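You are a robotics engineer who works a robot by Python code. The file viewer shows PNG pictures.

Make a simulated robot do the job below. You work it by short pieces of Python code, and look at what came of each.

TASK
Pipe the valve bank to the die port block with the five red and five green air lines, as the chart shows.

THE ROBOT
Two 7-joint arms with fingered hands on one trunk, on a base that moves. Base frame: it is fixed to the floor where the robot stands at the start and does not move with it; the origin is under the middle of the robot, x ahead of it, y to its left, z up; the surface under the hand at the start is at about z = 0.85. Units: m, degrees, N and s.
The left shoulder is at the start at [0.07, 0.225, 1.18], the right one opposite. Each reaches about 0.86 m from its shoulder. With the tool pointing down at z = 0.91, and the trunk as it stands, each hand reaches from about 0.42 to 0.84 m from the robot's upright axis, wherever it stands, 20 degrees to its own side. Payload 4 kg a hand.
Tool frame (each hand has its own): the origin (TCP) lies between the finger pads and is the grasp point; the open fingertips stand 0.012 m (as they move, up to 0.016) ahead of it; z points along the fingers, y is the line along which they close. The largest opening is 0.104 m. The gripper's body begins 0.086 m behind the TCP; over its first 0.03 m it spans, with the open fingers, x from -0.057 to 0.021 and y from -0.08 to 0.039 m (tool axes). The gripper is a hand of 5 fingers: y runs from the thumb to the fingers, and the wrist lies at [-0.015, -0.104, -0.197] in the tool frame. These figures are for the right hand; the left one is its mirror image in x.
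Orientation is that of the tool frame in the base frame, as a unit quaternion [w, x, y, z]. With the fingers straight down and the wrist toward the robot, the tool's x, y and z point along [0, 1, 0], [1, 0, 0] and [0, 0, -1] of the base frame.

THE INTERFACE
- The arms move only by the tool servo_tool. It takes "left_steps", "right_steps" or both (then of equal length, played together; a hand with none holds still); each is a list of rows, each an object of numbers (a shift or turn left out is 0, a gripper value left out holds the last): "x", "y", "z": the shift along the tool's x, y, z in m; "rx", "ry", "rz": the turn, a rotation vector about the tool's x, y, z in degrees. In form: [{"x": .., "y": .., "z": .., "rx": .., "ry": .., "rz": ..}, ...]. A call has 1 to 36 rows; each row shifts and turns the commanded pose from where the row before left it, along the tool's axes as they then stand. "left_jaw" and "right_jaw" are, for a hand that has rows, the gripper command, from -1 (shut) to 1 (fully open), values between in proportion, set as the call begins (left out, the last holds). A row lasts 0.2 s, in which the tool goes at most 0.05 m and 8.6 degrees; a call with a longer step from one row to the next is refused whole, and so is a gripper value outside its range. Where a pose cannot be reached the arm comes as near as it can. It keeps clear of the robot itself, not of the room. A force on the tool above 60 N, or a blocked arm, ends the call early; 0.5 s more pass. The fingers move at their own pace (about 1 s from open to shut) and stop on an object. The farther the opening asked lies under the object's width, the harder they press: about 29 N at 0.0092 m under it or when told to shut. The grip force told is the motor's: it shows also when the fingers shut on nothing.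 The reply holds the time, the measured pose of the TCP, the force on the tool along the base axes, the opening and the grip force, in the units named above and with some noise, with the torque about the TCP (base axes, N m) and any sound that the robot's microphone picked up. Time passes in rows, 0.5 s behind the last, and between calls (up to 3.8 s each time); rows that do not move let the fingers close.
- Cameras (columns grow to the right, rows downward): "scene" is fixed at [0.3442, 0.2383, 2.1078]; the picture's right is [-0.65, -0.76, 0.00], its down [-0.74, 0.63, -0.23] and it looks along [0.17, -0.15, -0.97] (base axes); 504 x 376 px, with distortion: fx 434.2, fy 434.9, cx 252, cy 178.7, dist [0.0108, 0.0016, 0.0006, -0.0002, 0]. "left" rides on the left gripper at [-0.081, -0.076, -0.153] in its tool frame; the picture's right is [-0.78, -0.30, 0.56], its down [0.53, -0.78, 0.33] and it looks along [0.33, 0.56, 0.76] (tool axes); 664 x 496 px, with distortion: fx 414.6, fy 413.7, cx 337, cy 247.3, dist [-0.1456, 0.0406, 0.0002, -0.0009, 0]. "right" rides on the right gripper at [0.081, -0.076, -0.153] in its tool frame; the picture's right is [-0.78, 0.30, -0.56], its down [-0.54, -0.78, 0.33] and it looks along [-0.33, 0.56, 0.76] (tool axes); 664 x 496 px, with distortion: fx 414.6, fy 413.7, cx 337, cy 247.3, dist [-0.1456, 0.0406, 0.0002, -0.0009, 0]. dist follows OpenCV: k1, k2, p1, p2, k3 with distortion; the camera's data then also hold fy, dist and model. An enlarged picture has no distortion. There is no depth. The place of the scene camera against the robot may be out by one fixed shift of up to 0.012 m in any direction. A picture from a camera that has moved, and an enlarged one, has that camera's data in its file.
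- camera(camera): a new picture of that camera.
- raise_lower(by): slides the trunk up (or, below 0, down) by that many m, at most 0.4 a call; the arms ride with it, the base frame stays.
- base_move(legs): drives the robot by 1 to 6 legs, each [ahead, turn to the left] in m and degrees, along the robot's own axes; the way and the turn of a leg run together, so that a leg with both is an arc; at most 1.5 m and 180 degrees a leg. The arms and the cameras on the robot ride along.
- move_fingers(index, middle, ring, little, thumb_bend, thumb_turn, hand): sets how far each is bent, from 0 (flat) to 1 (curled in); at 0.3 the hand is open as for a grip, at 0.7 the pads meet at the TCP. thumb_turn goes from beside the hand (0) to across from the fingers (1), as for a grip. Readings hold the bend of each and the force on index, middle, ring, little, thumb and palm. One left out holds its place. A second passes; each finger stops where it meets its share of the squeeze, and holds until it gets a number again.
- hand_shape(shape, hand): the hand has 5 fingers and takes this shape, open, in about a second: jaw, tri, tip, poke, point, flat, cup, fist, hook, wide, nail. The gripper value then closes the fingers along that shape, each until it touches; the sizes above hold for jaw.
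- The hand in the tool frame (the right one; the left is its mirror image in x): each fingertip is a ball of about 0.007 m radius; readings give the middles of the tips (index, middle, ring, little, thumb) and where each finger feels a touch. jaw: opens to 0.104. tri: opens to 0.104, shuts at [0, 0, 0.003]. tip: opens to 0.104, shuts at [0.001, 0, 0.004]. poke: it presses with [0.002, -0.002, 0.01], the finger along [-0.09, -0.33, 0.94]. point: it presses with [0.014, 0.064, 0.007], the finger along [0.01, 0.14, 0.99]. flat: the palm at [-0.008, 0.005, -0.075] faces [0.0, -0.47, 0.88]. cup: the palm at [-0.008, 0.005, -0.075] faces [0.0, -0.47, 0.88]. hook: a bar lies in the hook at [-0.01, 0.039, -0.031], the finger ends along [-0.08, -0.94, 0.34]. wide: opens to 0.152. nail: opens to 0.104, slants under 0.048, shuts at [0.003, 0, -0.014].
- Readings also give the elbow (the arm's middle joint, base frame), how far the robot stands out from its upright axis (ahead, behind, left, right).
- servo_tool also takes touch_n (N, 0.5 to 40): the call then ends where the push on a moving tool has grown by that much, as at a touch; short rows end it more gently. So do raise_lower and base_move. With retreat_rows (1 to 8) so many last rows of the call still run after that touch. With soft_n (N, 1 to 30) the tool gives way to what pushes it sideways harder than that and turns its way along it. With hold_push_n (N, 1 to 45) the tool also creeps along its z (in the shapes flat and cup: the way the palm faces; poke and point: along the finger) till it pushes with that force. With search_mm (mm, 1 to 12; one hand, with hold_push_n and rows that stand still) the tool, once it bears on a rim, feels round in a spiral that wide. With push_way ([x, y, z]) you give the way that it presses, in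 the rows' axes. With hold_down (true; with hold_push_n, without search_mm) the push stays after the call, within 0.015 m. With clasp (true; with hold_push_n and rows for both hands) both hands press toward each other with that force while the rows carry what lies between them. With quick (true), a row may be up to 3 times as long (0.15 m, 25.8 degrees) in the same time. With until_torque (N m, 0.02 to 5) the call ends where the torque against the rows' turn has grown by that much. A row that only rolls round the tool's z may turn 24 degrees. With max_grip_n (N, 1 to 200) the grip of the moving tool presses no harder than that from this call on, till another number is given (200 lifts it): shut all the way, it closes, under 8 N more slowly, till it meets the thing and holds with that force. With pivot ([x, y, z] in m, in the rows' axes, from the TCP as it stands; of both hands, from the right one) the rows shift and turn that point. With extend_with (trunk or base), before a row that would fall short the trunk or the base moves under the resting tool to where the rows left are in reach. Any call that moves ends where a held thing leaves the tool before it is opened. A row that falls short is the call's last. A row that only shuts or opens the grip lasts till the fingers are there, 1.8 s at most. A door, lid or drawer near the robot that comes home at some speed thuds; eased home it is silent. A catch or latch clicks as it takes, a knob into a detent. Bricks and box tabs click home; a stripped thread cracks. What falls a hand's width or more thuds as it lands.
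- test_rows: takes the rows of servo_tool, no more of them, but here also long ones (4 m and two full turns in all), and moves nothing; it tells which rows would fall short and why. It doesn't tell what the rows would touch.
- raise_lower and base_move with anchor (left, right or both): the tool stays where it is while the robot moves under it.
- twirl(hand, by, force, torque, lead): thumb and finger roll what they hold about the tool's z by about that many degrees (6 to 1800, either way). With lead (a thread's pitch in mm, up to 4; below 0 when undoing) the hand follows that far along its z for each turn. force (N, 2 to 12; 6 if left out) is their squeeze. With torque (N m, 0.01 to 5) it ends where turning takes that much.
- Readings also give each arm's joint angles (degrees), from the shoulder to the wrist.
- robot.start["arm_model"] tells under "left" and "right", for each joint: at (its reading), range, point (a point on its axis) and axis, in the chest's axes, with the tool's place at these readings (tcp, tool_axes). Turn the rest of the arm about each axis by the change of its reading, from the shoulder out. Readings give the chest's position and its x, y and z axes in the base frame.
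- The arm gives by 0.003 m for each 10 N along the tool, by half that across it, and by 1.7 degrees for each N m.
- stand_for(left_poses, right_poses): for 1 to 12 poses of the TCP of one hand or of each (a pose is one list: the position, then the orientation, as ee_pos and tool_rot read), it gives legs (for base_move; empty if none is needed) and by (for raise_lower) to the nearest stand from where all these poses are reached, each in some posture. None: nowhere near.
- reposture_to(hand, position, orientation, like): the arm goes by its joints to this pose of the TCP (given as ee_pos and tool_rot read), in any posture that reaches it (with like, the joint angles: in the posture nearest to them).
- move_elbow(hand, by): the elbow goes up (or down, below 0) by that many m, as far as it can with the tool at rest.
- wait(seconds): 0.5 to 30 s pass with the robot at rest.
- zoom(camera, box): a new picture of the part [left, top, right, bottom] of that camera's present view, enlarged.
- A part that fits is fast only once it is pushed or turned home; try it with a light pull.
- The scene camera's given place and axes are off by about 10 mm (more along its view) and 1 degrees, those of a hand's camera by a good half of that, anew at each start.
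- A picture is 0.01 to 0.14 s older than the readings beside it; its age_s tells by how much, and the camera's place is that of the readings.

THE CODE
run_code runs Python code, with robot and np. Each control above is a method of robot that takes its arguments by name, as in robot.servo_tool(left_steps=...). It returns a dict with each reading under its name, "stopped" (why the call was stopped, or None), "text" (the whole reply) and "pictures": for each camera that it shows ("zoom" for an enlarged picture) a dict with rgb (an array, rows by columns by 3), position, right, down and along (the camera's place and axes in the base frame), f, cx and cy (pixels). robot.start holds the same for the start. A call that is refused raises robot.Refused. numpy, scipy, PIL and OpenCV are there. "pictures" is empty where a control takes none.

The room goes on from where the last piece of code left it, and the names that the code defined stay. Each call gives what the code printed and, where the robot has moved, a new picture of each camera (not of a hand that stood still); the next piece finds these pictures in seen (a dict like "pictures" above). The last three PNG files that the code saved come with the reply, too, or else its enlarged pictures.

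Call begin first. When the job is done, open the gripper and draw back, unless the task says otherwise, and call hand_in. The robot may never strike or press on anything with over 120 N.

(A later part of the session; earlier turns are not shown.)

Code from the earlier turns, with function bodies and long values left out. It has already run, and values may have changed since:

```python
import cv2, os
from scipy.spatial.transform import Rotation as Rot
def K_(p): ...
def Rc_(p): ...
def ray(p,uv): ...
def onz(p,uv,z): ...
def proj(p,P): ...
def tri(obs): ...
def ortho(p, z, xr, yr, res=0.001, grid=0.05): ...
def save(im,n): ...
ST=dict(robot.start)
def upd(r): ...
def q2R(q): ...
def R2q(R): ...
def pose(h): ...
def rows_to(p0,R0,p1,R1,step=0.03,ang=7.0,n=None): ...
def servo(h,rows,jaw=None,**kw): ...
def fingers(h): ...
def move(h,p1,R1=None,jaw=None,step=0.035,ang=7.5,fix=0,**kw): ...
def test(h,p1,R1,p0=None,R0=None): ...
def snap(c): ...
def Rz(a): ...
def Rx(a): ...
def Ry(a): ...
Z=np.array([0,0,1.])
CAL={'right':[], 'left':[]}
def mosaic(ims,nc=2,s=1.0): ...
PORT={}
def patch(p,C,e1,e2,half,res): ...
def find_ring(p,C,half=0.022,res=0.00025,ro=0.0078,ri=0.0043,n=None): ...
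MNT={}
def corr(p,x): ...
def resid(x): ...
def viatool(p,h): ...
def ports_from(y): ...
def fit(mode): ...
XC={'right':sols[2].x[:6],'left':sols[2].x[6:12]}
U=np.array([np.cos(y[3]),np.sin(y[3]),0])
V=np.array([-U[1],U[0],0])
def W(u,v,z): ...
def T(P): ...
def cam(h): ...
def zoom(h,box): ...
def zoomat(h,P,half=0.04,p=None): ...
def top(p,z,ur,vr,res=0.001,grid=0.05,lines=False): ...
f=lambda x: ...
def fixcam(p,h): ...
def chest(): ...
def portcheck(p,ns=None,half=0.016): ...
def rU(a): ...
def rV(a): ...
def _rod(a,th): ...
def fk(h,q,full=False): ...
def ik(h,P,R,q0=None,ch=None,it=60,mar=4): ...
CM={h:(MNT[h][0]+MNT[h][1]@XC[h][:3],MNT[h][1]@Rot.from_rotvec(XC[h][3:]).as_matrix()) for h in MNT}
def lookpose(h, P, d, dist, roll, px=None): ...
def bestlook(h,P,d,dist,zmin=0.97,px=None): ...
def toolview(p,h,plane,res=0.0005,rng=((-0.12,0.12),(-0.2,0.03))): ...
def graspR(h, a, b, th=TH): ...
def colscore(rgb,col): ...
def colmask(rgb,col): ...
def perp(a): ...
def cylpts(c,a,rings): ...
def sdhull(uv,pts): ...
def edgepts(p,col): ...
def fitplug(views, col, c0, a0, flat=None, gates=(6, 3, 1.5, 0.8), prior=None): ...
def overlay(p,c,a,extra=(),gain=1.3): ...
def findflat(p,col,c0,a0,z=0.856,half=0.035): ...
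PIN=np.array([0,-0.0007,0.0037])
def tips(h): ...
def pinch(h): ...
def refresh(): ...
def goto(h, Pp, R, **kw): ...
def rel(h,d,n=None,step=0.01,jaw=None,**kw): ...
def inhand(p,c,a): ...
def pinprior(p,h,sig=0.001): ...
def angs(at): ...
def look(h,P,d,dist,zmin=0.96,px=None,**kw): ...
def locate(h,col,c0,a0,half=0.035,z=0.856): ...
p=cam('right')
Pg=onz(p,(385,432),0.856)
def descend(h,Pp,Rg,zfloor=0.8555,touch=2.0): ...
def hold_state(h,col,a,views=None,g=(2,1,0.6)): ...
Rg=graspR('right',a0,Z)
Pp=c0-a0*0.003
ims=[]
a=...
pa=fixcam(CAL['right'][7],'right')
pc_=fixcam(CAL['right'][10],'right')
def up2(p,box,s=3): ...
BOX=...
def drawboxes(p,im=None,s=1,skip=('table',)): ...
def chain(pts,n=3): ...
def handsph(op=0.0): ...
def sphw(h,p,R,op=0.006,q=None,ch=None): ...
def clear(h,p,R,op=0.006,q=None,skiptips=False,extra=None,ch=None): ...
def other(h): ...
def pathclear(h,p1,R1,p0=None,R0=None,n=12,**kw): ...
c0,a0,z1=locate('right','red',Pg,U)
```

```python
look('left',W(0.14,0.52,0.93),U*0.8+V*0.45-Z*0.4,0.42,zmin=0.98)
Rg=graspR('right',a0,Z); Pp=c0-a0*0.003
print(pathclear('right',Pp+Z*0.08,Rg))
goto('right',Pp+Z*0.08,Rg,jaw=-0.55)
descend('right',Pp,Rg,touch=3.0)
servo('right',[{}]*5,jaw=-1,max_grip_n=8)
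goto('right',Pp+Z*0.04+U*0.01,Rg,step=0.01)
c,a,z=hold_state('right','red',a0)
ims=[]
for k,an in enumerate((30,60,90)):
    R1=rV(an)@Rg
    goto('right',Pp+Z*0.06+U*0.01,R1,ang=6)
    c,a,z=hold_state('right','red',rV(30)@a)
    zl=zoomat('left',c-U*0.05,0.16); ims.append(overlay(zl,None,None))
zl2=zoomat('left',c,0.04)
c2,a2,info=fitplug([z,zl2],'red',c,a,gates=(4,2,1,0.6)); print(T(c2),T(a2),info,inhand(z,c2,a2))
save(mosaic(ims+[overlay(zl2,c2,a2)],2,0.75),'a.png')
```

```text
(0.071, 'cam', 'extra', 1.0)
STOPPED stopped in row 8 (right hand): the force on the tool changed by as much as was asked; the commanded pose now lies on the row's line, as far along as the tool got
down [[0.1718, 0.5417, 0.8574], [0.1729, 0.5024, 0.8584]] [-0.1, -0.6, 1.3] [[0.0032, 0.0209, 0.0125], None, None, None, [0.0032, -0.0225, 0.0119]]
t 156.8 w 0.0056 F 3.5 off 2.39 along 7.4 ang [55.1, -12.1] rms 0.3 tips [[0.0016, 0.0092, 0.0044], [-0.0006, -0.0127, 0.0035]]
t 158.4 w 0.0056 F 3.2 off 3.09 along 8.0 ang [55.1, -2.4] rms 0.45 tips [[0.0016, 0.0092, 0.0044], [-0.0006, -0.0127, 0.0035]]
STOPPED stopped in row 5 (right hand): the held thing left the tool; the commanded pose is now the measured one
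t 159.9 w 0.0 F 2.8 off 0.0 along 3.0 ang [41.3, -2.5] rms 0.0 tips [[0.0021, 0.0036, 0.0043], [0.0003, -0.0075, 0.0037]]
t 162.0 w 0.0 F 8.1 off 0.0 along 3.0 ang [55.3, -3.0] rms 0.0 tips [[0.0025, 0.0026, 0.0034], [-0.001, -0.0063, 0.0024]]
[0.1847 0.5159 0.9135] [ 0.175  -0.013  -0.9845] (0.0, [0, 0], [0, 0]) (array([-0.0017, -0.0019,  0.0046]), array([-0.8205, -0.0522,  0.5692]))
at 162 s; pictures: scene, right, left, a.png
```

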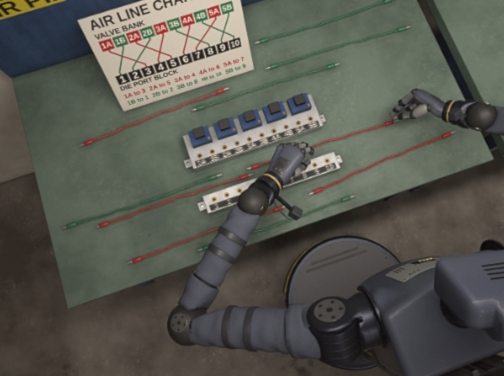

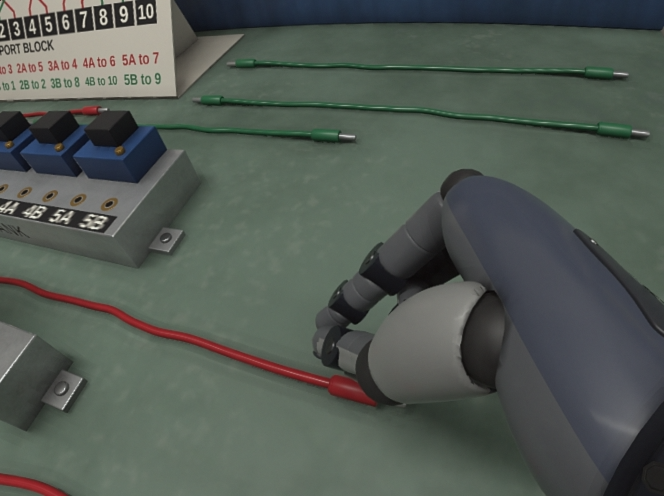

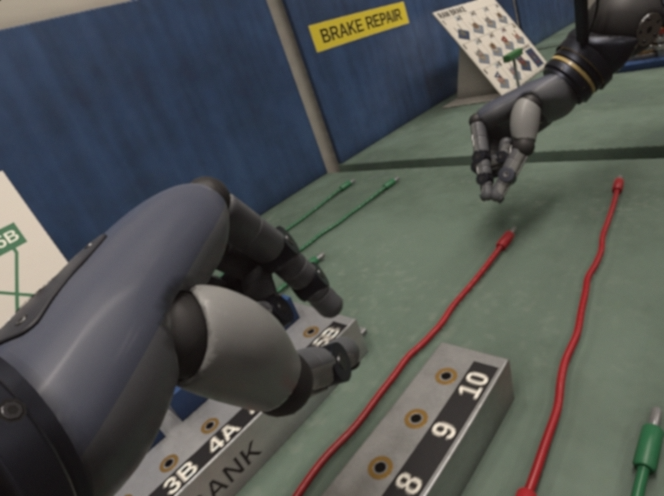

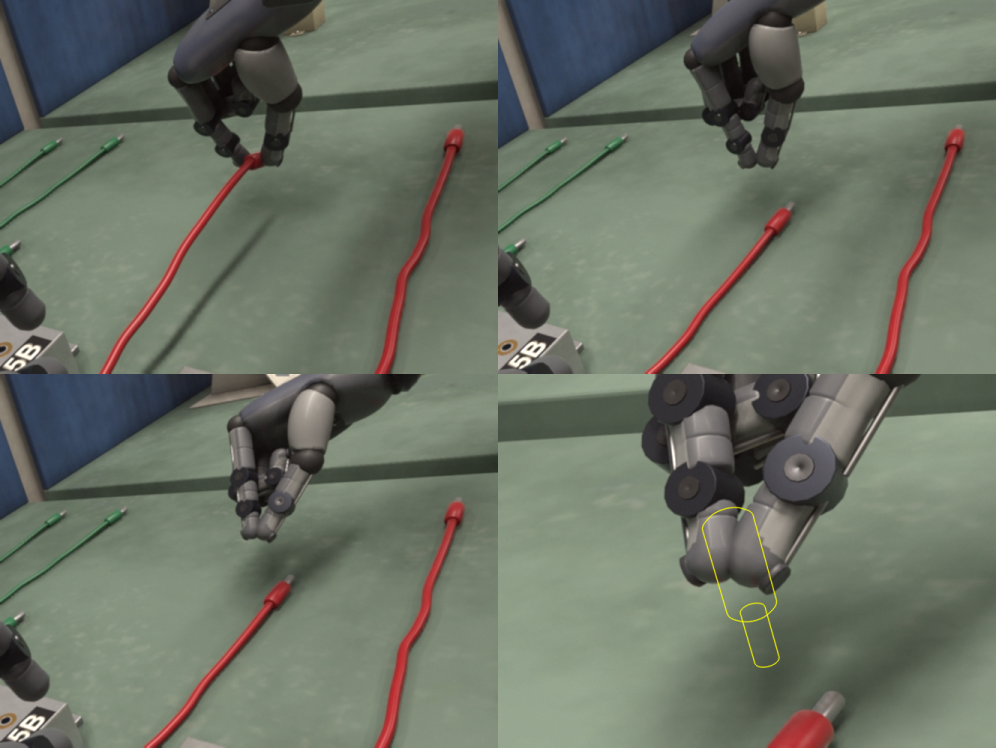

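```python
rel('right',Z*0.06,step=0.03,jaw=-0.55)
look('right',Pg,-Z+0.1*V,0.30)
c0,a0,z1=locate('right','red',Pg,U)
Rg=graspR('right',a0,Z); Pp=c0-a0*0.002
print(pathclear('right',Pp+Z*0.08,Rg),clear('right',Pp-Rg@PIN+Z*0.003,Rg,skiptips=True))
goto('right',Pp+Z*0.08,Rg)
goto('right',Pp+Z*0.035,Rg); goto('right',Pp+Z*0.009,Rg,fix=2,step=0.012)
print(T(tips('right'))[[0,4]],T(Pp))
zl=zoomat('left',Pp,0.04); z=zoomat('right',Pp,0.035)
save(mosaic([overlay(zl,c0,a0,tips('right')[[0,4]],1.6),overlay(z,c0,a0,tips('right')[[0,4]],1.6)],2,0.75),'a.png')
```

```text
MOVE ERR right 0.0041 0.3 []
plug [0.1905 0.5141 0.856 ] [ 0.9999 -0.0123  0.    ] 0.98 (0.13746638855892862, [340], [66])
(0.0754, 'ttip', 'table', 1.0) (0.007, 'cam', 'die')
MOVE ERR right 0.0049 0.1 []
[[0.1889 0.5367 0.8644]
 [0.1874 0.4967 0.8655]] [0.1885 0.5141 0.856 ]
at 170 s; pictures: scene, right, a.png
```

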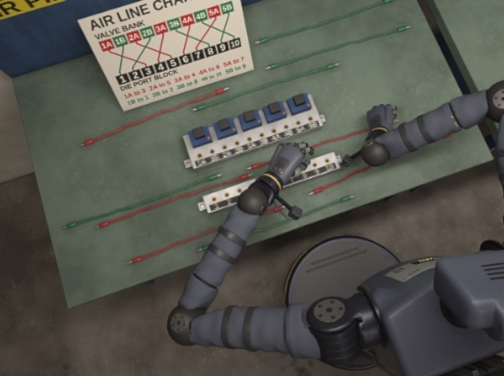

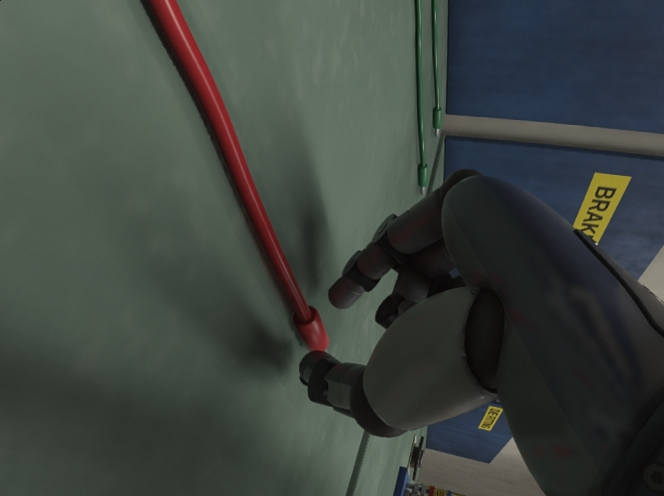

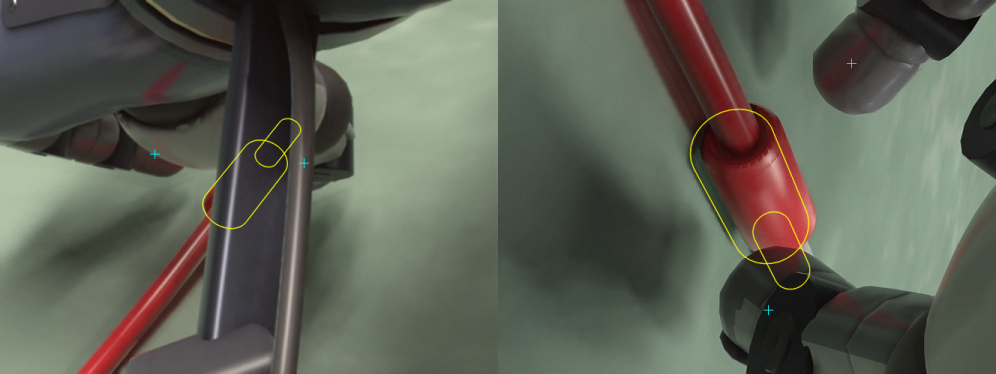

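```python
p0,R0=pose('right'); cum=np.zeros(3); L=[]
for d in ([0,0,0.004],[0,0.002,0],[0.002,0,0],[0,0,0.01],[0,-0.002,0],[0,0,0.02],[0,0,-0.02],[0,0,0],[-0.002,0,0],[0,0,-0.01],[0,0,0]):
    d=W(*d); cum+=d
    r=servo('right',rows_to(p0,R0,p0+d,R0,step=0.02))
    raw=robot.camera(camera='right')['pictures']['right']
    tpc=raw['position']-Rc_(raw)@MNT['right'][1].T@MNT['right'][0]
    z=zoomat('right',Pp,0.05); c,a,info=fitplug([z],'red',c0,a0,gates=(4,2,1,0.6),prior=lambda c,a:np.r_[(c-c0)@a0/0.0001,(a-a0)/0.001])
    vis=z['tp']-(c-c0)
    print(T(cum)*1e3,'read',(T(pose('right')[0]-p0-cum)*1e3).round(1),'cam',(T(tpc-p0-cum)*1e3).round(1),'vis',(T(vis-p0-cum)*1e3).round(1),'chest',(np.array(ST['chest position'])*1e3).round(1))
save(np.zeros((8,8,3),np.uint8),'a.png')
```

```text
[0. 0. 4.] read [-0.9 -0.5  1.3] cam [ 0.1 -0.7  0.1] vis [-4.1 -2.9  1.8] chest [   0.5    0.  1179.3]
[0. 2. 4.] read [-1.6 -3.2  1.5] cam [-0.6 -1.6  1.7] vis [-1.1 -2.7  1.1] chest [   0.6   -0.1 1179.3]
[2. 2. 4.] read [ 0.2 -0.4  1.1] cam [-0.5 -2.6  0.4] vis [-0.2 -0.8 -0.3] chest [   0.6   -0.1 1179.3]
[ 2.  2. 14.] read [-0.9 -0.5  1.7] cam [-0.1 -0.7  2. ] vis [-4.9 -2.5  2.9] chest [   0.3    0.  1179.3]
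[ 2. -0. 14.] read [-0.8 -0.2  1.8] cam [-0.1 -1.1  1.3] vis [-4.5 -2.3  2.7] chest [   0.5    0.  1179.3]
[ 2. -0. 34.] read [-0.7 -2.6  3.2] cam [-0.2 -2.5  2.7] vis [-4.9 -3.7  3. ] chest [   0.6    0.  1179.3]
[ 2. -0. 14.] read [-0.4 -1.8  1.8] cam [-1.  -1.6  0.6] vis [-5.9 -3.5  3.4] chest [   0.8   -0.1 1179.3]
[ 2. -0. 14.] read [-0.7 -2.   1.8] cam [-1.2 -1.8  0.5] vis [-6.1 -3.6  2.4] chest [   0.7   -0.1 1179.3]
[ 0.  0. 14.] read [-1.4 -1.1  0.9] cam [-1.6 -0.8  1.6] vis [-4.9 -2.7  2.1] chest [   0.7    0.  1179.3]
[0. 0. 4.] read [-1.6 -1.6  0.1] cam [-1.4 -0.9  0.4] vis [-1.5 -0.9  0.1] chest [   0.8   -0.1 1179.3]
[0. 0. 4.] read [-1.6 -1.7  0.1] cam [-0.9 -2.5  1.2] vis [-1.2 -1.  -0.1] chest [   0.7   -0.1 1179.3]
at 176 s; pictures: scene, right, a.png
```

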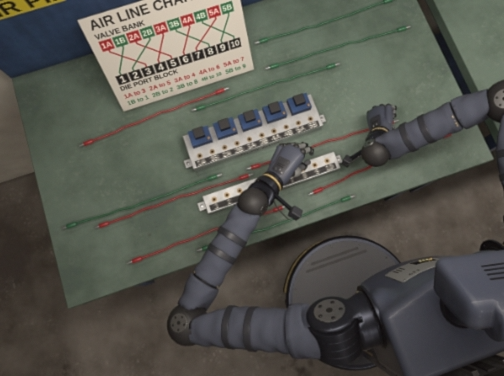

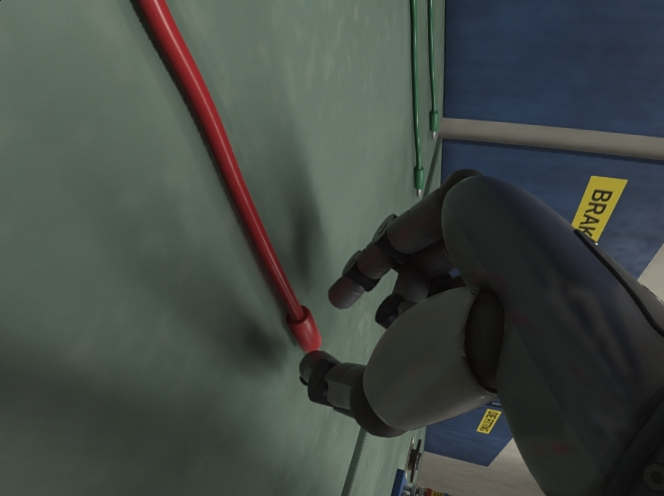

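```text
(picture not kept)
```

```python
def rawpose(h): return np.array(ST[h+'_ee_pos']),q2R(ST[h+'_tool_rot'])
EST={}; SIG=0.0008; LAST={}
def reset_est(h):
    p,R=rawpose(h); EST[h]=dict(p=p,R=R,v=SIG**2,w=1.0); LAST[h,'r']=p
def meas(h,p,R,key):
    e=EST[h]
    if (h,key) in LAST and np.linalg.norm(LAST[h,key]-p)<0.00035: return
    LAST[h,key]=p
    d=p-e['p']; rv=Rot.from_matrix(e['R'].T@R).as_rotvec()
    if np.linalg.norm(d)>0.006 or np.linalg.norm(rv)>0.03:
        print('est jump',h,T(d).round(4),np.degrees(np.linalg.norm(rv)).round(1)); e.update(p=p,R=R,v=SIG**2,w=1.0); return
    k=e['v']/(e['v']+SIG**2); e['p']=e['p']+k*d; e['v']*=(1-k)
    k=e['w']/(e['w']+1); e['R']=e['R']@Rot.from_rotvec(rv*k).as_matrix(); e['w']*=(1-k)
for h in ('left','right'): reset_est(h)
def pose(h): return EST[h]['p'].copy(),EST[h]['R'].copy()
def prop(h,rows):
    e=EST[h]; p0=e['p'].copy(); R0=e['R'].copy()
    for r in rows:
        e['p']=e['p']+e['R']@np.array([r.get('x',0),r.get('y',0),r.get('z',0)])
        e['R']=e['R']@Rot.from_rotvec(np.radians([r.get('rx',0),r.get('ry',0),r.get('rz',0)])).as_matrix()
    an=Rot.from_matrix(R0.T@e['R']).magnitude(); d=np.linalg.norm(e['p']-p0)
    e['v']+=(0.006*d)**2+(0.0012*an)**2+0.00012**2; e['w']+=0.03+3*an+10*d
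QUIET=('changed by as much',)
def servo2(steps,jaws={},**kw):
    n=len(list(steps.values())[0]); r=None
    for i in range(0,n,36):
        a={h+'_steps':s[i:i+36] for h,s in steps.items()}
        a.update({h+'_jaw':j for h,j in jaws.items() if j is not None})
        r=upd(robot.servo_tool(**a,**kw))
        for h in ('left','right'):
            if h+'_touch' not in r: ST[h+'_touch']=None
        for h in steps:
            if r['stopped'] or 'hold_push_n' in kw or 'soft_n' in kw or 'short' in r['text']: reset_est(h)
            else: prop(h,steps[h][i:i+36]); meas(h,*rawpose(h),'r')
        for l in r['text'].split('\n'):
            if ('short' in l or 'sound' in l or 'click' in l or 'thud' in l or 'heard' in l): print('  >>',l)
        if r['stopped']:
            print('touch' if any(q in r['stopped'] for q in QUIET) else 'STOPPED '+r['stopped']); break
    return r
def servo(h,rows,jaw=None,**kw): return servo2({h:rows},{h:jaw},**kw)
def move(h,p1,R1=None,jaw=None,step=0.035,ang=7.5,fix=0,**kw):
    p0,R0=pose(h)
    if R1 is None: R1=R0
    if p1 is None: p1=p0
    p1=np.array(p1,float); rows=rows_to(p0,R0,p1,R1,step,ang)
    if np.linalg.norm(p1-p0)/len(rows)>0.008 or Rot.from_matrix(R0.T@R1).magnitude()>0.1: rows=rows+[{}]
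    r=servo(h,rows,jaw=jaw,**kw)
    for i in range(fix):
        p0,R0=pose(h)
        if r['stopped'] or np.linalg.norm(p0-p1)<0.0003: break
        r=servo(h,rows_to(p0,R0,p1,R1,step,ang))
    return r
def fixcam(p,h):
    if h=='scene': return corr(p,XC['scene'])
    q=dict(p); Rt=Rc_(p)@MNT[h][1].T; Rt=Rot.from_matrix(Rt).as_matrix(); meas(h,p['position']-Rt@MNT[h][0],Rt,'c')
    q['tp'],q['tR']=pose(h); q['position']=q['tp']+q['tR']@CM[h][0]; q['right'],q['down'],q['along']=(q['tR']@CM[h][1]).T; q['h']=h
    return q
def shape(h,s,jaw=None):
    upd(robot.hand_shape(shape=s,hand=h))
    if jaw is not None: servo(h,[{}]*3,jaw=jaw)
def blank(): save(np.zeros((4,4,3),np.uint8),'a.png')
rel('right',Z*0.06,step=0.02)
shape('right','nail',-0.6); fingers('right')
goto('right',Pp+Z*0.07,rV(70)@Rg)
zl=zoomat('left',pose('right')[0],0.05); z=zoomat('right',pose('right')[0]+pose('right')[1]@pinch('right'),0.035)
save(mosaic([overlay(zl,None,None,tips('right')[[0,4]],1.6),overlay(z,None,None,tips('right')[[0,4]],1.8)],2,0.9),'a.png')
```

```text
right nail w 0.02 F 0.0 bend [0.72, 0.93, 0.95, 0.96, 0.5, 1.0] ff [0.0, 0.0, 0.0, 0.0, 0.0, 0.0]
   tips [[0.0025, 0.0166, -0.0142], [-0.0087, -0.0043, -0.0478], [-0.0251, -0.0066, -0.0562], [-0.0363, -0.0079, -0.0627], [0.0022, -0.0184, -0.0147]]
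at 184 s; pictures: scene, right, a.png
```

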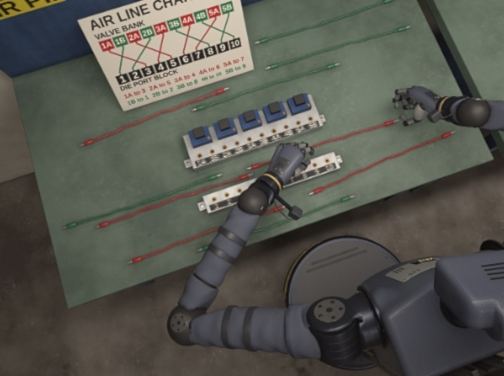

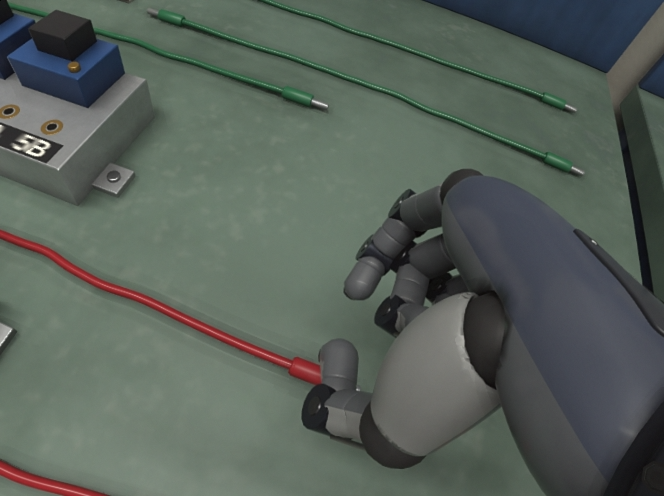

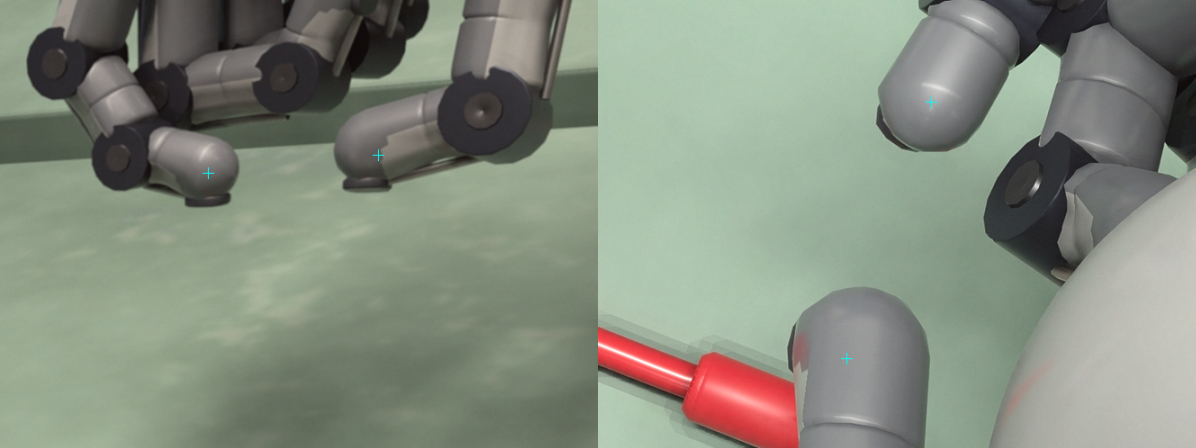

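```python
PINS={'tip':np.array([0,-0.0007,0.0037]),'nail':np.array([0.0027,-0.0007,-0.0142])}
def PINh(h):
    p=PINS[ST[h+'_shape']].copy()
    if h=='left': p[0]*=-1
    return p
def goto(h,Pp,R,**kw): return move(h,np.array(Pp)-R@PINh(h),R,**kw)
def descend(h,Pp,Rg,zfloor=0.8555,touch=2.0,z0=0.012):
    goto(h,Pp+Z*0.035,Rg); goto(h,Pp+Z*z0,Rg,fix=1,step=0.008)
    z=Pp[2]+z0
    r=rel(h,-Z*(z-zfloor),n=8,touch_n=touch)
    print('down',T(tips(h))[[0,4]].round(4).tolist(),ST[h+'_ft_force'],ST.get(h+'_touch'))
goto('right',Pp+Z*0.07,Rg)
descend('right',Pp,Rg,touch=2.0,z0=0.016)
z=zoomat('right',Pp,0.035); im0=overlay(z,c0,a0,tips('right')[[0,4]],1.8)
servo('right',[{}]*6,jaw=-1,max_grip_n=12); fingers('right'); print(ST['right_touch'])
z=zoomat('right',Pp,0.035); im1=overlay(z,None,None,tips('right')[[0,4]],1.8)
rel('right',Z*0.012,step=0.004); ims=[]; a=a0
for i in range(3):
    c,a,z=hold_state('right','red',a); print(ST['right_touch']); ims.append(overlay(z,c,a,tips('right')[[0,4]],1.8)); upd(robot.wait(seconds=5))
save(mosaic([im0,im1,ims[0],ims[-1]],2,0.7),'a.png')
```

```text
touch
down [[0.1892, 0.5333, 0.8588], [0.1871, 0.4974, 0.8591]] [0.3, 0.5, 0.9] [[0.0053, 0.0135, -0.0057], None, None, None, None]
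right nail w 0.0067 F 12.2 bend [0.75, 0.99, 1.0, 1.0, 0.5, 1.0] ff [13.0, 0.0, 0.1, 0.0, 10.3, 0.1]
   tips [[0.0037, 0.0087, -0.0142], [-0.0089, -0.0041, -0.0544], [-0.0248, -0.0073, -0.0628], [-0.0364, -0.0076, -0.0686], [0.0026, -0.0133, -0.0156]]
[[0.0035, 0.0038, -0.0089], None, None, None, [0.0013, -0.0075, -0.0107]]
t 193.4 w 0.0061 F 5.1 off 1.74 along 4.3 ang [85.0, -45.8] rms 0.56 tips [[0.0033, 0.0085, -0.0136], [0.0026, -0.0133, -0.0156]]
[[0.0028, 0.0037, -0.0121], None, None, None, [0.0023, -0.008, -0.0113]]
t 198.5 w 0.0061 F 6.1 off 0.22 along 4.1 ang [83.4, -44.0] rms 0.74 tips [[0.0033, 0.0085, -0.0136], [0.0026, -0.0133, -0.0156]]
[[0.0032, 0.0048, -0.0121], None, None, None, [0.0019, -0.0071, -0.0114]]
t 203.5 w 0.0061 F 5.3 off 0.12 along 4.1 ang [85.3, -45.2] rms 0.77 tips [[0.0033, 0.0085, -0.0136], [0.0026, -0.0133, -0.0156]]
[[0.0033, 0.0044, -0.0115], None, None, None, [0.0015, -0.0074, -0.0114]]
at 208 s; pictures: scene, right, a.png
```

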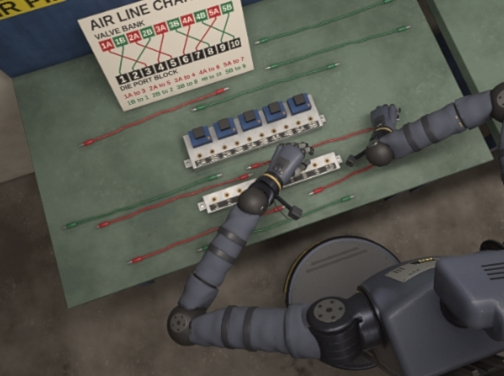

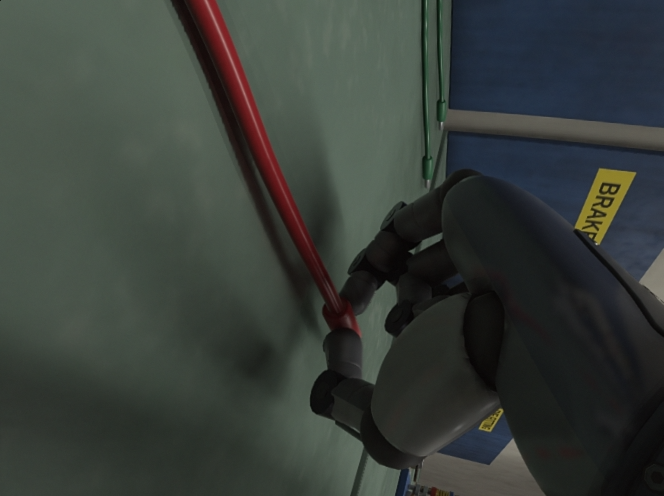

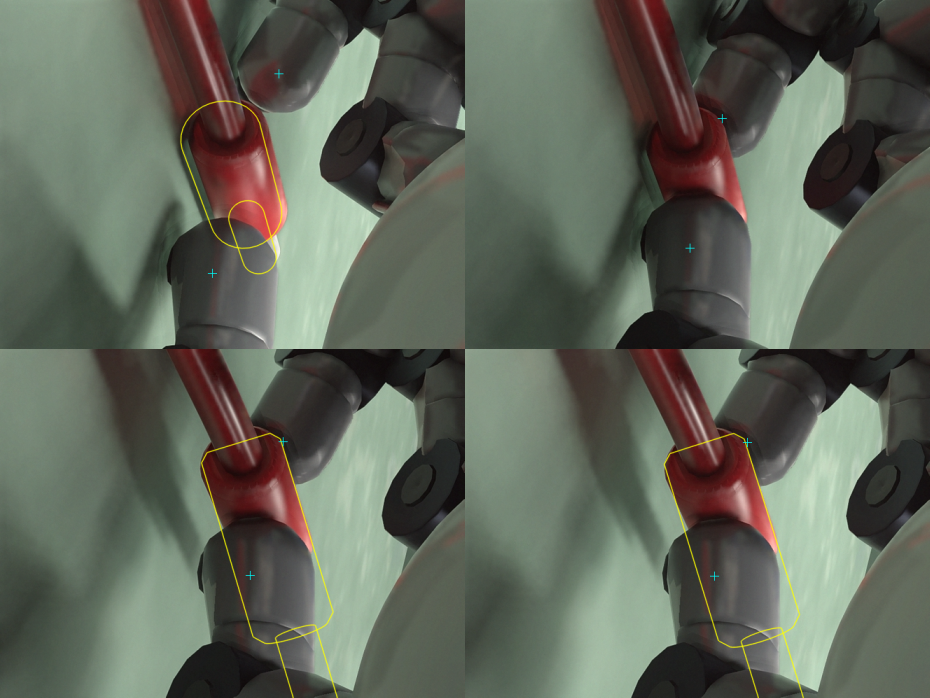

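```python
def pinw(h):
    p,R=pose(h); return p+R@pinch(h)
def gs(h):
    print(h,'t',ST['time_s'],'w',ST[h+'_grip_width'],'F',ST[h+'_finger_force'],'f',ST[h+'_ft_force'],'touch',[t for t in (ST.get(h+'_touch') or []) if t])
goto('right',Pp+Z*0.04+U*0.0,Rg,step=0.01)
ims=[]
for k,an in enumerate((30,60,90)):
    R1=rV(an)@Rg
    r=goto('right',Pp+Z*0.06-U*0.01*k,R1,ang=6); gs('right')
    zl=zoomat('left',pinw('right')-U*0.05,0.14); ims.append(overlay(zl,None,None))
    if r['stopped']: break
zl2=zoomat('left',pinw('right'),0.04); z=zoomat('right',pinw('right'),0.035)
save(mosaic(ims+[overlay(zl2,None,None)],2,0.75),'a.png')
```

```text
right t 210.8 w 0.0055 F 4.9 f [-0.6, -0.3, 0.0] touch [[-0.0001, 0.0052, -0.008], [-0.0018, -0.0075, -0.0076]]
right t 212.2 w 0.0051 F 5.7 f [-0.6, 0.1, -0.2] touch [[-0.0012, 0.0043, -0.0081], [-0.0021, -0.007, -0.008]]
STOPPED stopped in row 5 (right hand): the held thing left the tool; the commanded pose is now the measured one
right t 213.6 w 0.0 F 8.4 f [0.5, 0.1, 0.7] touch []
at 214 s; pictures: scene, right, a.png
```

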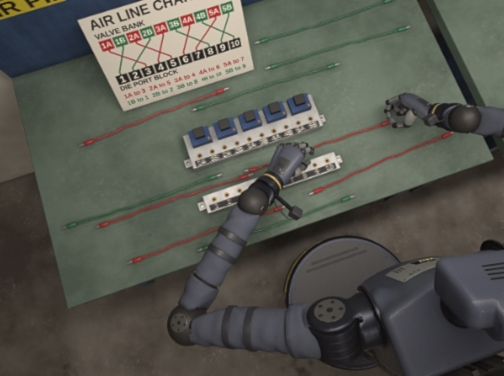

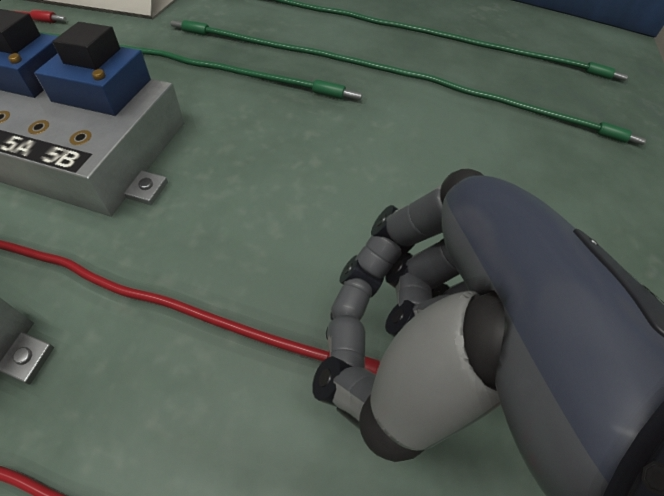

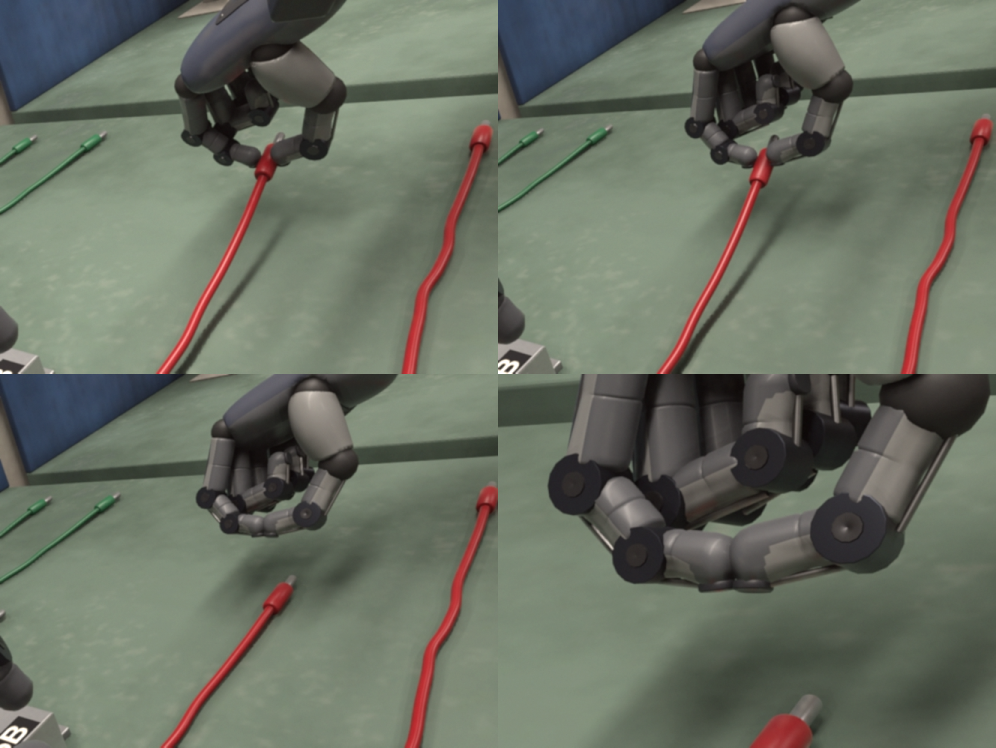

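```python
rel('right',Z*0.05,step=0.03,jaw=-0.55)
look('right',Pg,-Z+0.1*V,0.30)
c0,a0,z1=locate('right','red',Pg,U)
pe=cam('right'); save(top(pe,0.85,(0.15,0.55),(0.38,0.66),0.0007,0.02),'a.png')
Rg=graspR('right',a0,Z,90); Pp=c0
print(pathclear('right',Pp+Z*0.06,Rg))
goto('right',Pp+Z*0.06,Rg)
descend('right',Pp,Rg,touch=2.0,z0=0.012)
servo('right',[{}]*6,jaw=-1,max_grip_n=12); gs('right')
rel('right',Z*0.012,step=0.004); gs('right')
```

```text
plug [0.1806 0.5155 0.856 ] [0.9997 0.0262 0.    ] 0.95 (0.17449775895272127, [371], [72])
(0.0545, 'ttip', 'table', 1.0)
touch
down [[0.1804, 0.5363, 0.8574], [0.182, 0.4982, 0.8586]] [0.0, -1.1, 0.3] [[0.0065, 0.0149, -0.0069], None, None, None, None]
right t 224.8 w 0.0068 F 11.9 f [0.3, 0.5, 0.0] touch [[0.0034, 0.0049, -0.0139], [0.003, -0.0069, -0.0136]]
right t 226.1 w 0.0067 F 11.3 f [0.3, -0.8, 0.3] touch [[0.0035, 0.0054, -0.0136], [0.0036, -0.007, -0.014]]
at 226 s; pictures: scene, right, a.png
```

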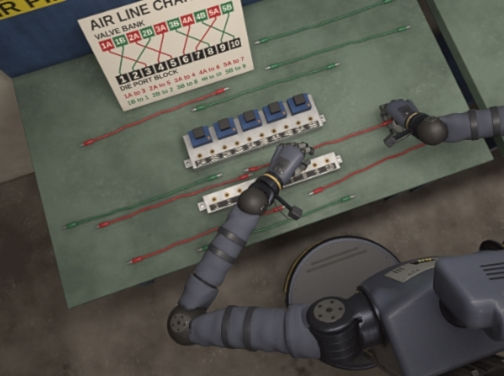

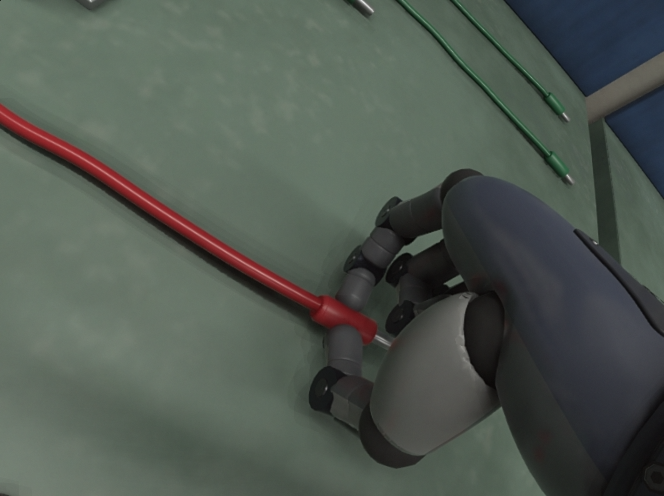

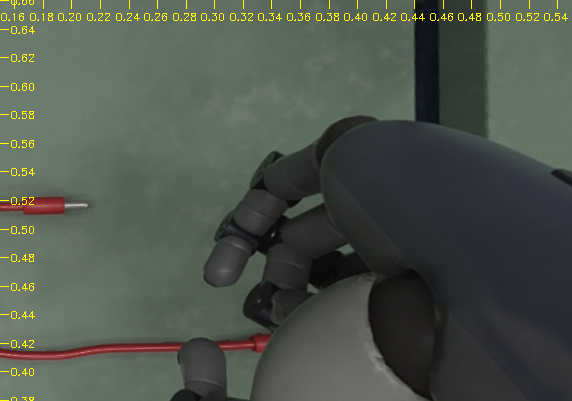

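```python
servo('right',[{}]*3,jaw=-1,max_grip_n=20); gs('right')
ims=[]; 
def fit2(h,col,c,a,o=None,gates=(4,2,1,0.6),half=0.04,ashift=0.0):
    z=zoomat(h,c,0.035); vs=[z]
    if o: vs.append(zoomat(o,c,half))
    m=z['tp']+z['tR']@pinch(h); y=z['tR'][:,1]; a00=np.array(a)
    pr=(lambda c,a: np.r_[((m-c)@y)/0.001,(a-a00)/0.5])
    c,a,info=fitplug(vs,col,c,a,gates=gates,prior=pr)
    ct,at=inhand(z,c,a); n=np.cross([0,1,0],at); n/=np.linalg.norm(n); n*=np.sign(n[2]) if abs(n[2])>0.2 else 1
    print('t',ST['time_s'],'w',ST[h+'_grip_width'],'F',ST[h+'_finger_force'],'off',round((ct-pinch(h))@n*1e3,2),'along',round((ct-pinch(h))@at*1e3,1),'th',round(np.degrees(np.arctan2(at[0]*(-1 if h=='right' else 1),at[2])),1),'yaw',round(np.degrees(np.arcsin(at[1])),1),'a',T(a).round(3),'rms',round(info[0],2),info[2])
    return c,a,vs
a=a0; c,a,vs=fit2('right','red',pinw('right'),a)
for k,an in enumerate((20,45,70,90)):
    R1=rV(an)@Rg; Rp=pose('right')[1]
    r=goto('right',Pp+Z*(0.04+0.015*k)-U*0.01*k,R1,ang=6); gs('right')
    zl=zoomat('left',pinw('right')-U*0.05,0.14); ims.append(overlay(zl,None,None))
    if r['stopped']: break
    c,a,vs=fit2('right','red',pinw('right'),R1@Rp.T@a,'left')
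save(mosaic(ims,2,0.7),'a.png'); save(mosaic([overlay(v,c,a) for v in vs],2,0.6),'b.png')
```

```text
right t 227.0 w 0.0051 F 20.6 f [0.9, 0.2, 0.0] touch [[0.0033, 0.0051, -0.0131], [0.0032, -0.0069, -0.0136]]
t 227.0 w 0.0051 F 20.6 off 2.55 along 0.8 th 96.2 yaw -1.5 a [ 0.994 -0.003  0.109] rms 0.16 [47]
right t 228.6 w 0.0051 F 19.9 f [-0.4, -0.5, -0.3] touch [[0.0039, 0.005, -0.013], [0.0026, -0.0069, -0.0138]]
t 228.6 w 0.0051 F 19.9 off 2.61 along 0.9 th 94.8 yaw -2.6 a [ 0.964 -0.014 -0.267] rms 0.19 [49, 27]
right t 230.6 w 0.005 F 20.0 f [-0.2, 0.8, -0.4] touch [[0.0036, 0.0042, -0.0129], [0.0031, -0.0071, -0.0133]]
t 230.6 w 0.005 F 20.0 off 2.49 along 0.7 th 96.5 yaw 0.7 a [ 0.781  0.036 -0.624] rms 0.22 [49, 28]
right t 232.0 w 0.0047 F 20.5 f [-0.4, -0.3, -0.3] touch [[0.0037, 0.0033, -0.0141], [0.0037, -0.0068, -0.0141]]
t 232.0 w 0.0047 F 20.5 off 2.19 along 0.6 th 101.2 yaw -1.0 a [ 0.522  0.009 -0.853] rms 0.22 [49, 30]
right t 233.5 w 0.0047 F 19.7 f [-0.3, 0.7, -0.1] touch [[0.0034, 0.0046, -0.0133], [0.0028, -0.0076, -0.0131]]
t 233.5 w 0.0047 F 19.7 off 2.36 along 0.7 th 100.0 yaw 0.4 a [ 0.172  0.034 -0.984] rms 0.23 [49, 38]
at 234 s; pictures: scene, right, a.png, b.png
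```

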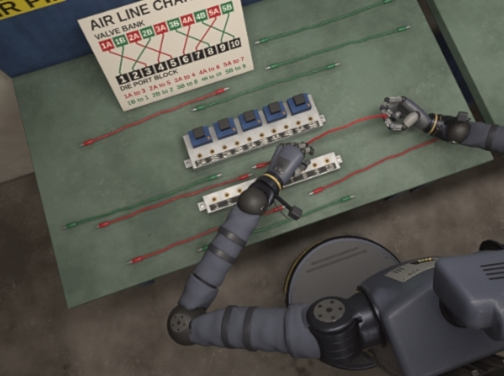

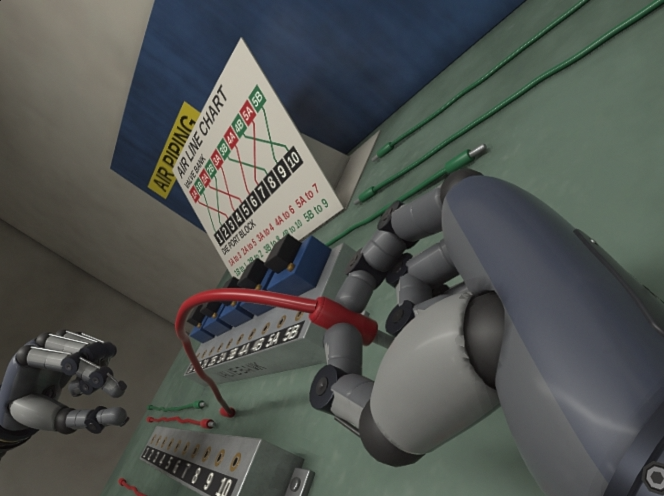

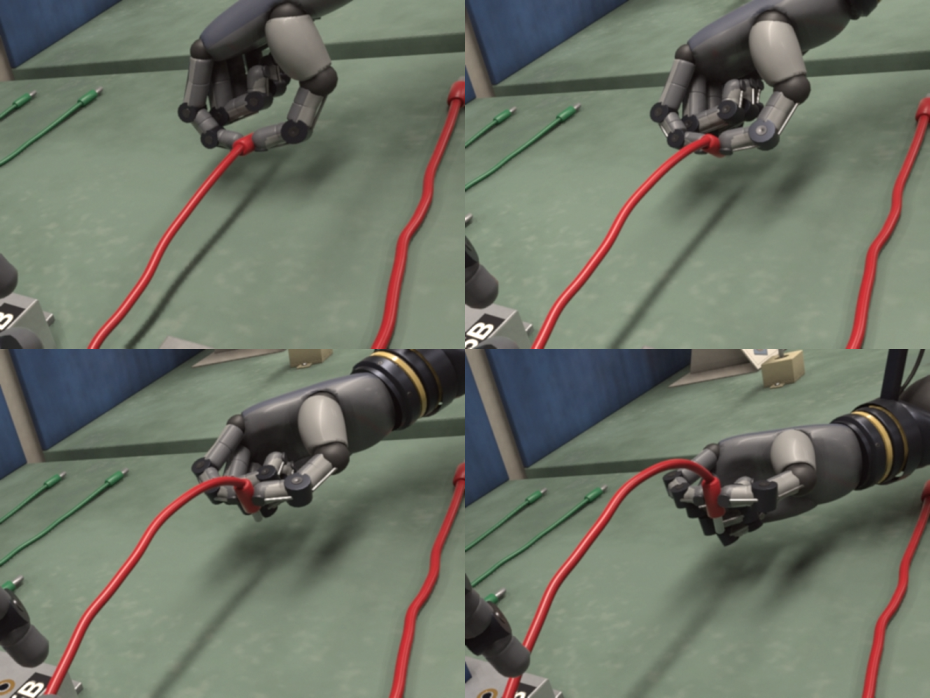

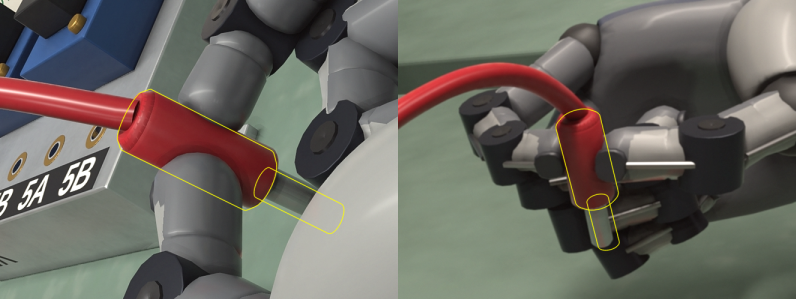

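```python
c,a,vs=fit2('right','red',pinw('right'),a,'left')
upd(robot.wait(seconds=8)); c,a,vs=fit2('right','red',pinw('right'),a,'left')
goto('right',Pp+Z*0.06,rV(45)@Rg,ang=6); goto('right',Pp+Z*0.02,Rg,ang=6)
c,a,vs=fit2('right','red',pinw('right'),a0)
r=upd(robot.move_fingers(middle=0.0,ring=0.0,little=0.0,hand='right')); fingers('right')
c,a,vs=fit2('right','red',pinw('right'),a)
upd(robot.wait(seconds=3)); fingers('right')
zl=zoomat('left',pinw('right')+Z*0.03,0.12); save(overlay(zl,None,None),'a.png')
```

```text
t 233.5 w 0.0047 F 19.7 off 2.36 along 0.7 th 100.0 yaw 0.3 a [ 0.172  0.033 -0.985] rms 0.23 [49, 37]
t 241.5 w 0.0053 F 19.6 off 2.21 along 0.7 th 103.0 yaw -0.1 a [ 0.223  0.025 -0.974] rms 0.22 [49, 28]
t 246.6 w 0.0053 F 20.1 off 3.59 along 1.2 th 101.6 yaw -2.7 a [ 0.979 -0.015  0.202] rms 0.19 [47]
right fingers w 0.0051 F 17.8 bend [0.75, 0.88, 0.89, 0.91, 0.5, 1.0] ff [18.2, 0.1, 0.1, 0.1, 17.1, 0.0]
   tips [[0.0046, 0.0076, -0.0137], [-0.0105, -0.0015, -0.0396], [-0.0267, -0.004, -0.0471], [-0.0374, -0.006, -0.0542], [0.0029, -0.0118, -0.0149]]
t 247.9 w 0.0051 F 17.8 off 3.16 along 1.1 th 101.2 yaw -2.7 a [ 0.981 -0.014  0.195] rms 0.19 [48]
right fingers w 0.0051 F 18.9 bend [0.75, 0.83, 0.84, 0.86, 0.5, 1.0] ff [20.5, 0.0, 0.1, 0.0, 18.0, 0.1]
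   tips [[0.005, 0.0078, -0.0144], [-0.0095, 0.0044, -0.0322], [-0.0274, 0.0006, -0.0379], [-0.0375, -0.0021, -0.0465], [0.0029, -0.0118, -0.0149]]
at 251 s; pictures: scene, right, a.png
```

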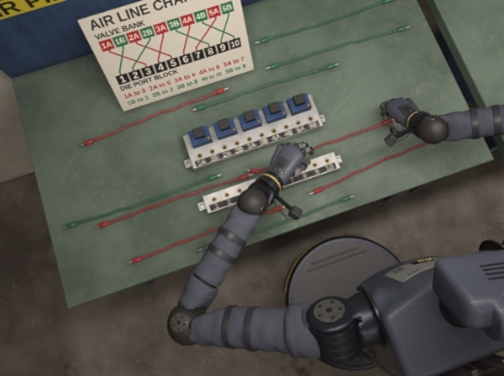

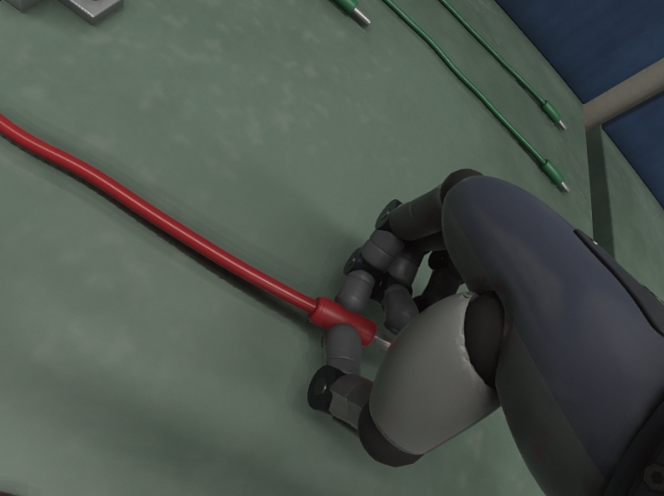

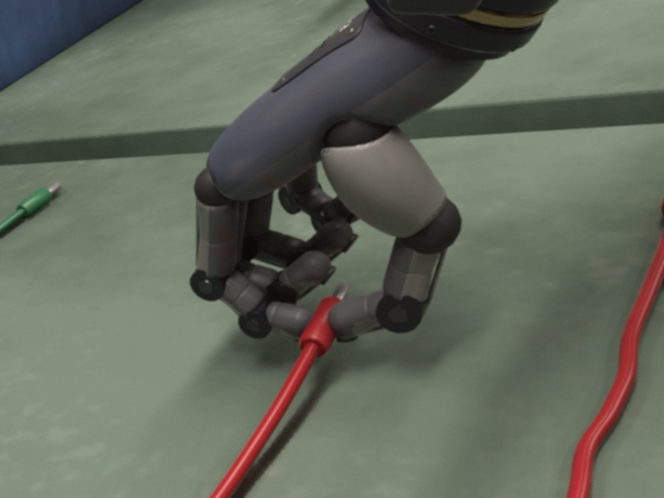

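```python
rel('right',-Z*0.011,step=0.006); shape('right','nail',-0.6); rel('right',Z*0.06,step=0.03)
look('right',Pg,-Z+0.1*V,0.30)
c0,a0,z1=locate('right','red',Pg,U)
Rg=graspR('right',a0,Z,58); Pp=c0-a0*0.004
print(pathclear('right',Pp+Z*0.06,Rg))
goto('right',Pp+Z*0.06,Rg)
descend('right',Pp,Rg,touch=2.0,z0=0.012)
servo('right',[{}]*6,jaw=-1,max_grip_n=20); gs('right')
rel('right',Z*0.012,step=0.004); gs('right')
c,a,vs=fit2('right','red',pinw('right')+a0*0.004,a0)
ims=[overlay(vs[0],c,a)]
for k,an in enumerate((30,60,90)):
    R1=rV(an)@Rg; Rp=pose('right')[1]
    r=goto('right',Pp+Z*(0.04+0.01*k)-U*0.01*k,R1,ang=6); gs('right')
    if r['stopped']: break
    c,a,vs=fit2('right','red',pinw('right')+R1@Rp.T@a*0.004,R1@Rp.T@a,'left')
zl=zoomat('left',pinw('right')-U*0.05,0.14); ims.append(overlay(zl,None,None))
save(mosaic(ims+[overlay(v,c,a) for v in vs],2,0.7),'a.png')
```

```text
plug [0.1799 0.5135 0.856 ] [0.9998 0.0175 0.    ] 0.96 (0.1691159944132212, [373], [72])
(0.055, 'ttip', 'table', 1.0)
touch
down [[0.1753, 0.5317, 0.8576], [0.1767, 0.4958, 0.8602]] [-0.5, -0.4, -0.7] [[0.0068, 0.0135, -0.0072], None, None, None, None]
right t 265.8 w 0.0073 F 19.9 f [0.9, -0.9, 2.0] touch [[-0.0008, 0.0043, -0.0089], [0.0004, -0.0071, -0.0089]]
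right t 267.0 w 0.0076 F 8.8 f [-0.4, 0.7, -0.3] touch [[0.0011, 0.005, -0.0102], [0.0, -0.0068, -0.0097]]
t 267.0 w 0.0076 F 8.8 off 2.88 along 4.8 th 59.5 yaw -0.1 a [1.    0.011 0.024] rms 0.19 [40]
right t 268.6 w 0.0062 F 9.1 f [0.6, 0.3, -0.9] touch [[0.0011, 0.0048, -0.008], [0.0006, -0.0078, -0.0089]]
t 268.6 w 0.0062 F 9.1 off 5.31 along 2.2 th 92.3 yaw 3.4 a [0.994 0.074 0.076] rms 0.25 [49, 30]
right t 270.5 w 0.0047 F 8.9 f [-0.1, 0.3, -1.1] touch [[0.0002, 0.0045, -0.0078], [-0.0006, -0.0067, -0.0088]]
t 270.5 w 0.0047 F 8.9 off 6.65 along -1.9 th 123.6 yaw 2.5 a [0.994 0.051 0.097] rms 0.32 [45, 27]
right t 272.1 w 0.0045 F 9.4 f [-0.3, 0.5, -1.1] touch [[0.0001, 0.0046, -0.0068], [0.0002, -0.0074, -0.0081]]
t 272.1 w 0.0045 F 9.4 off 7.6 along -4.4 th 150.6 yaw -1.2 a [ 0.999 -0.02   0.047] rms 0.31 [43, 32]
at 272 s; pictures: scene, right, a.png
```

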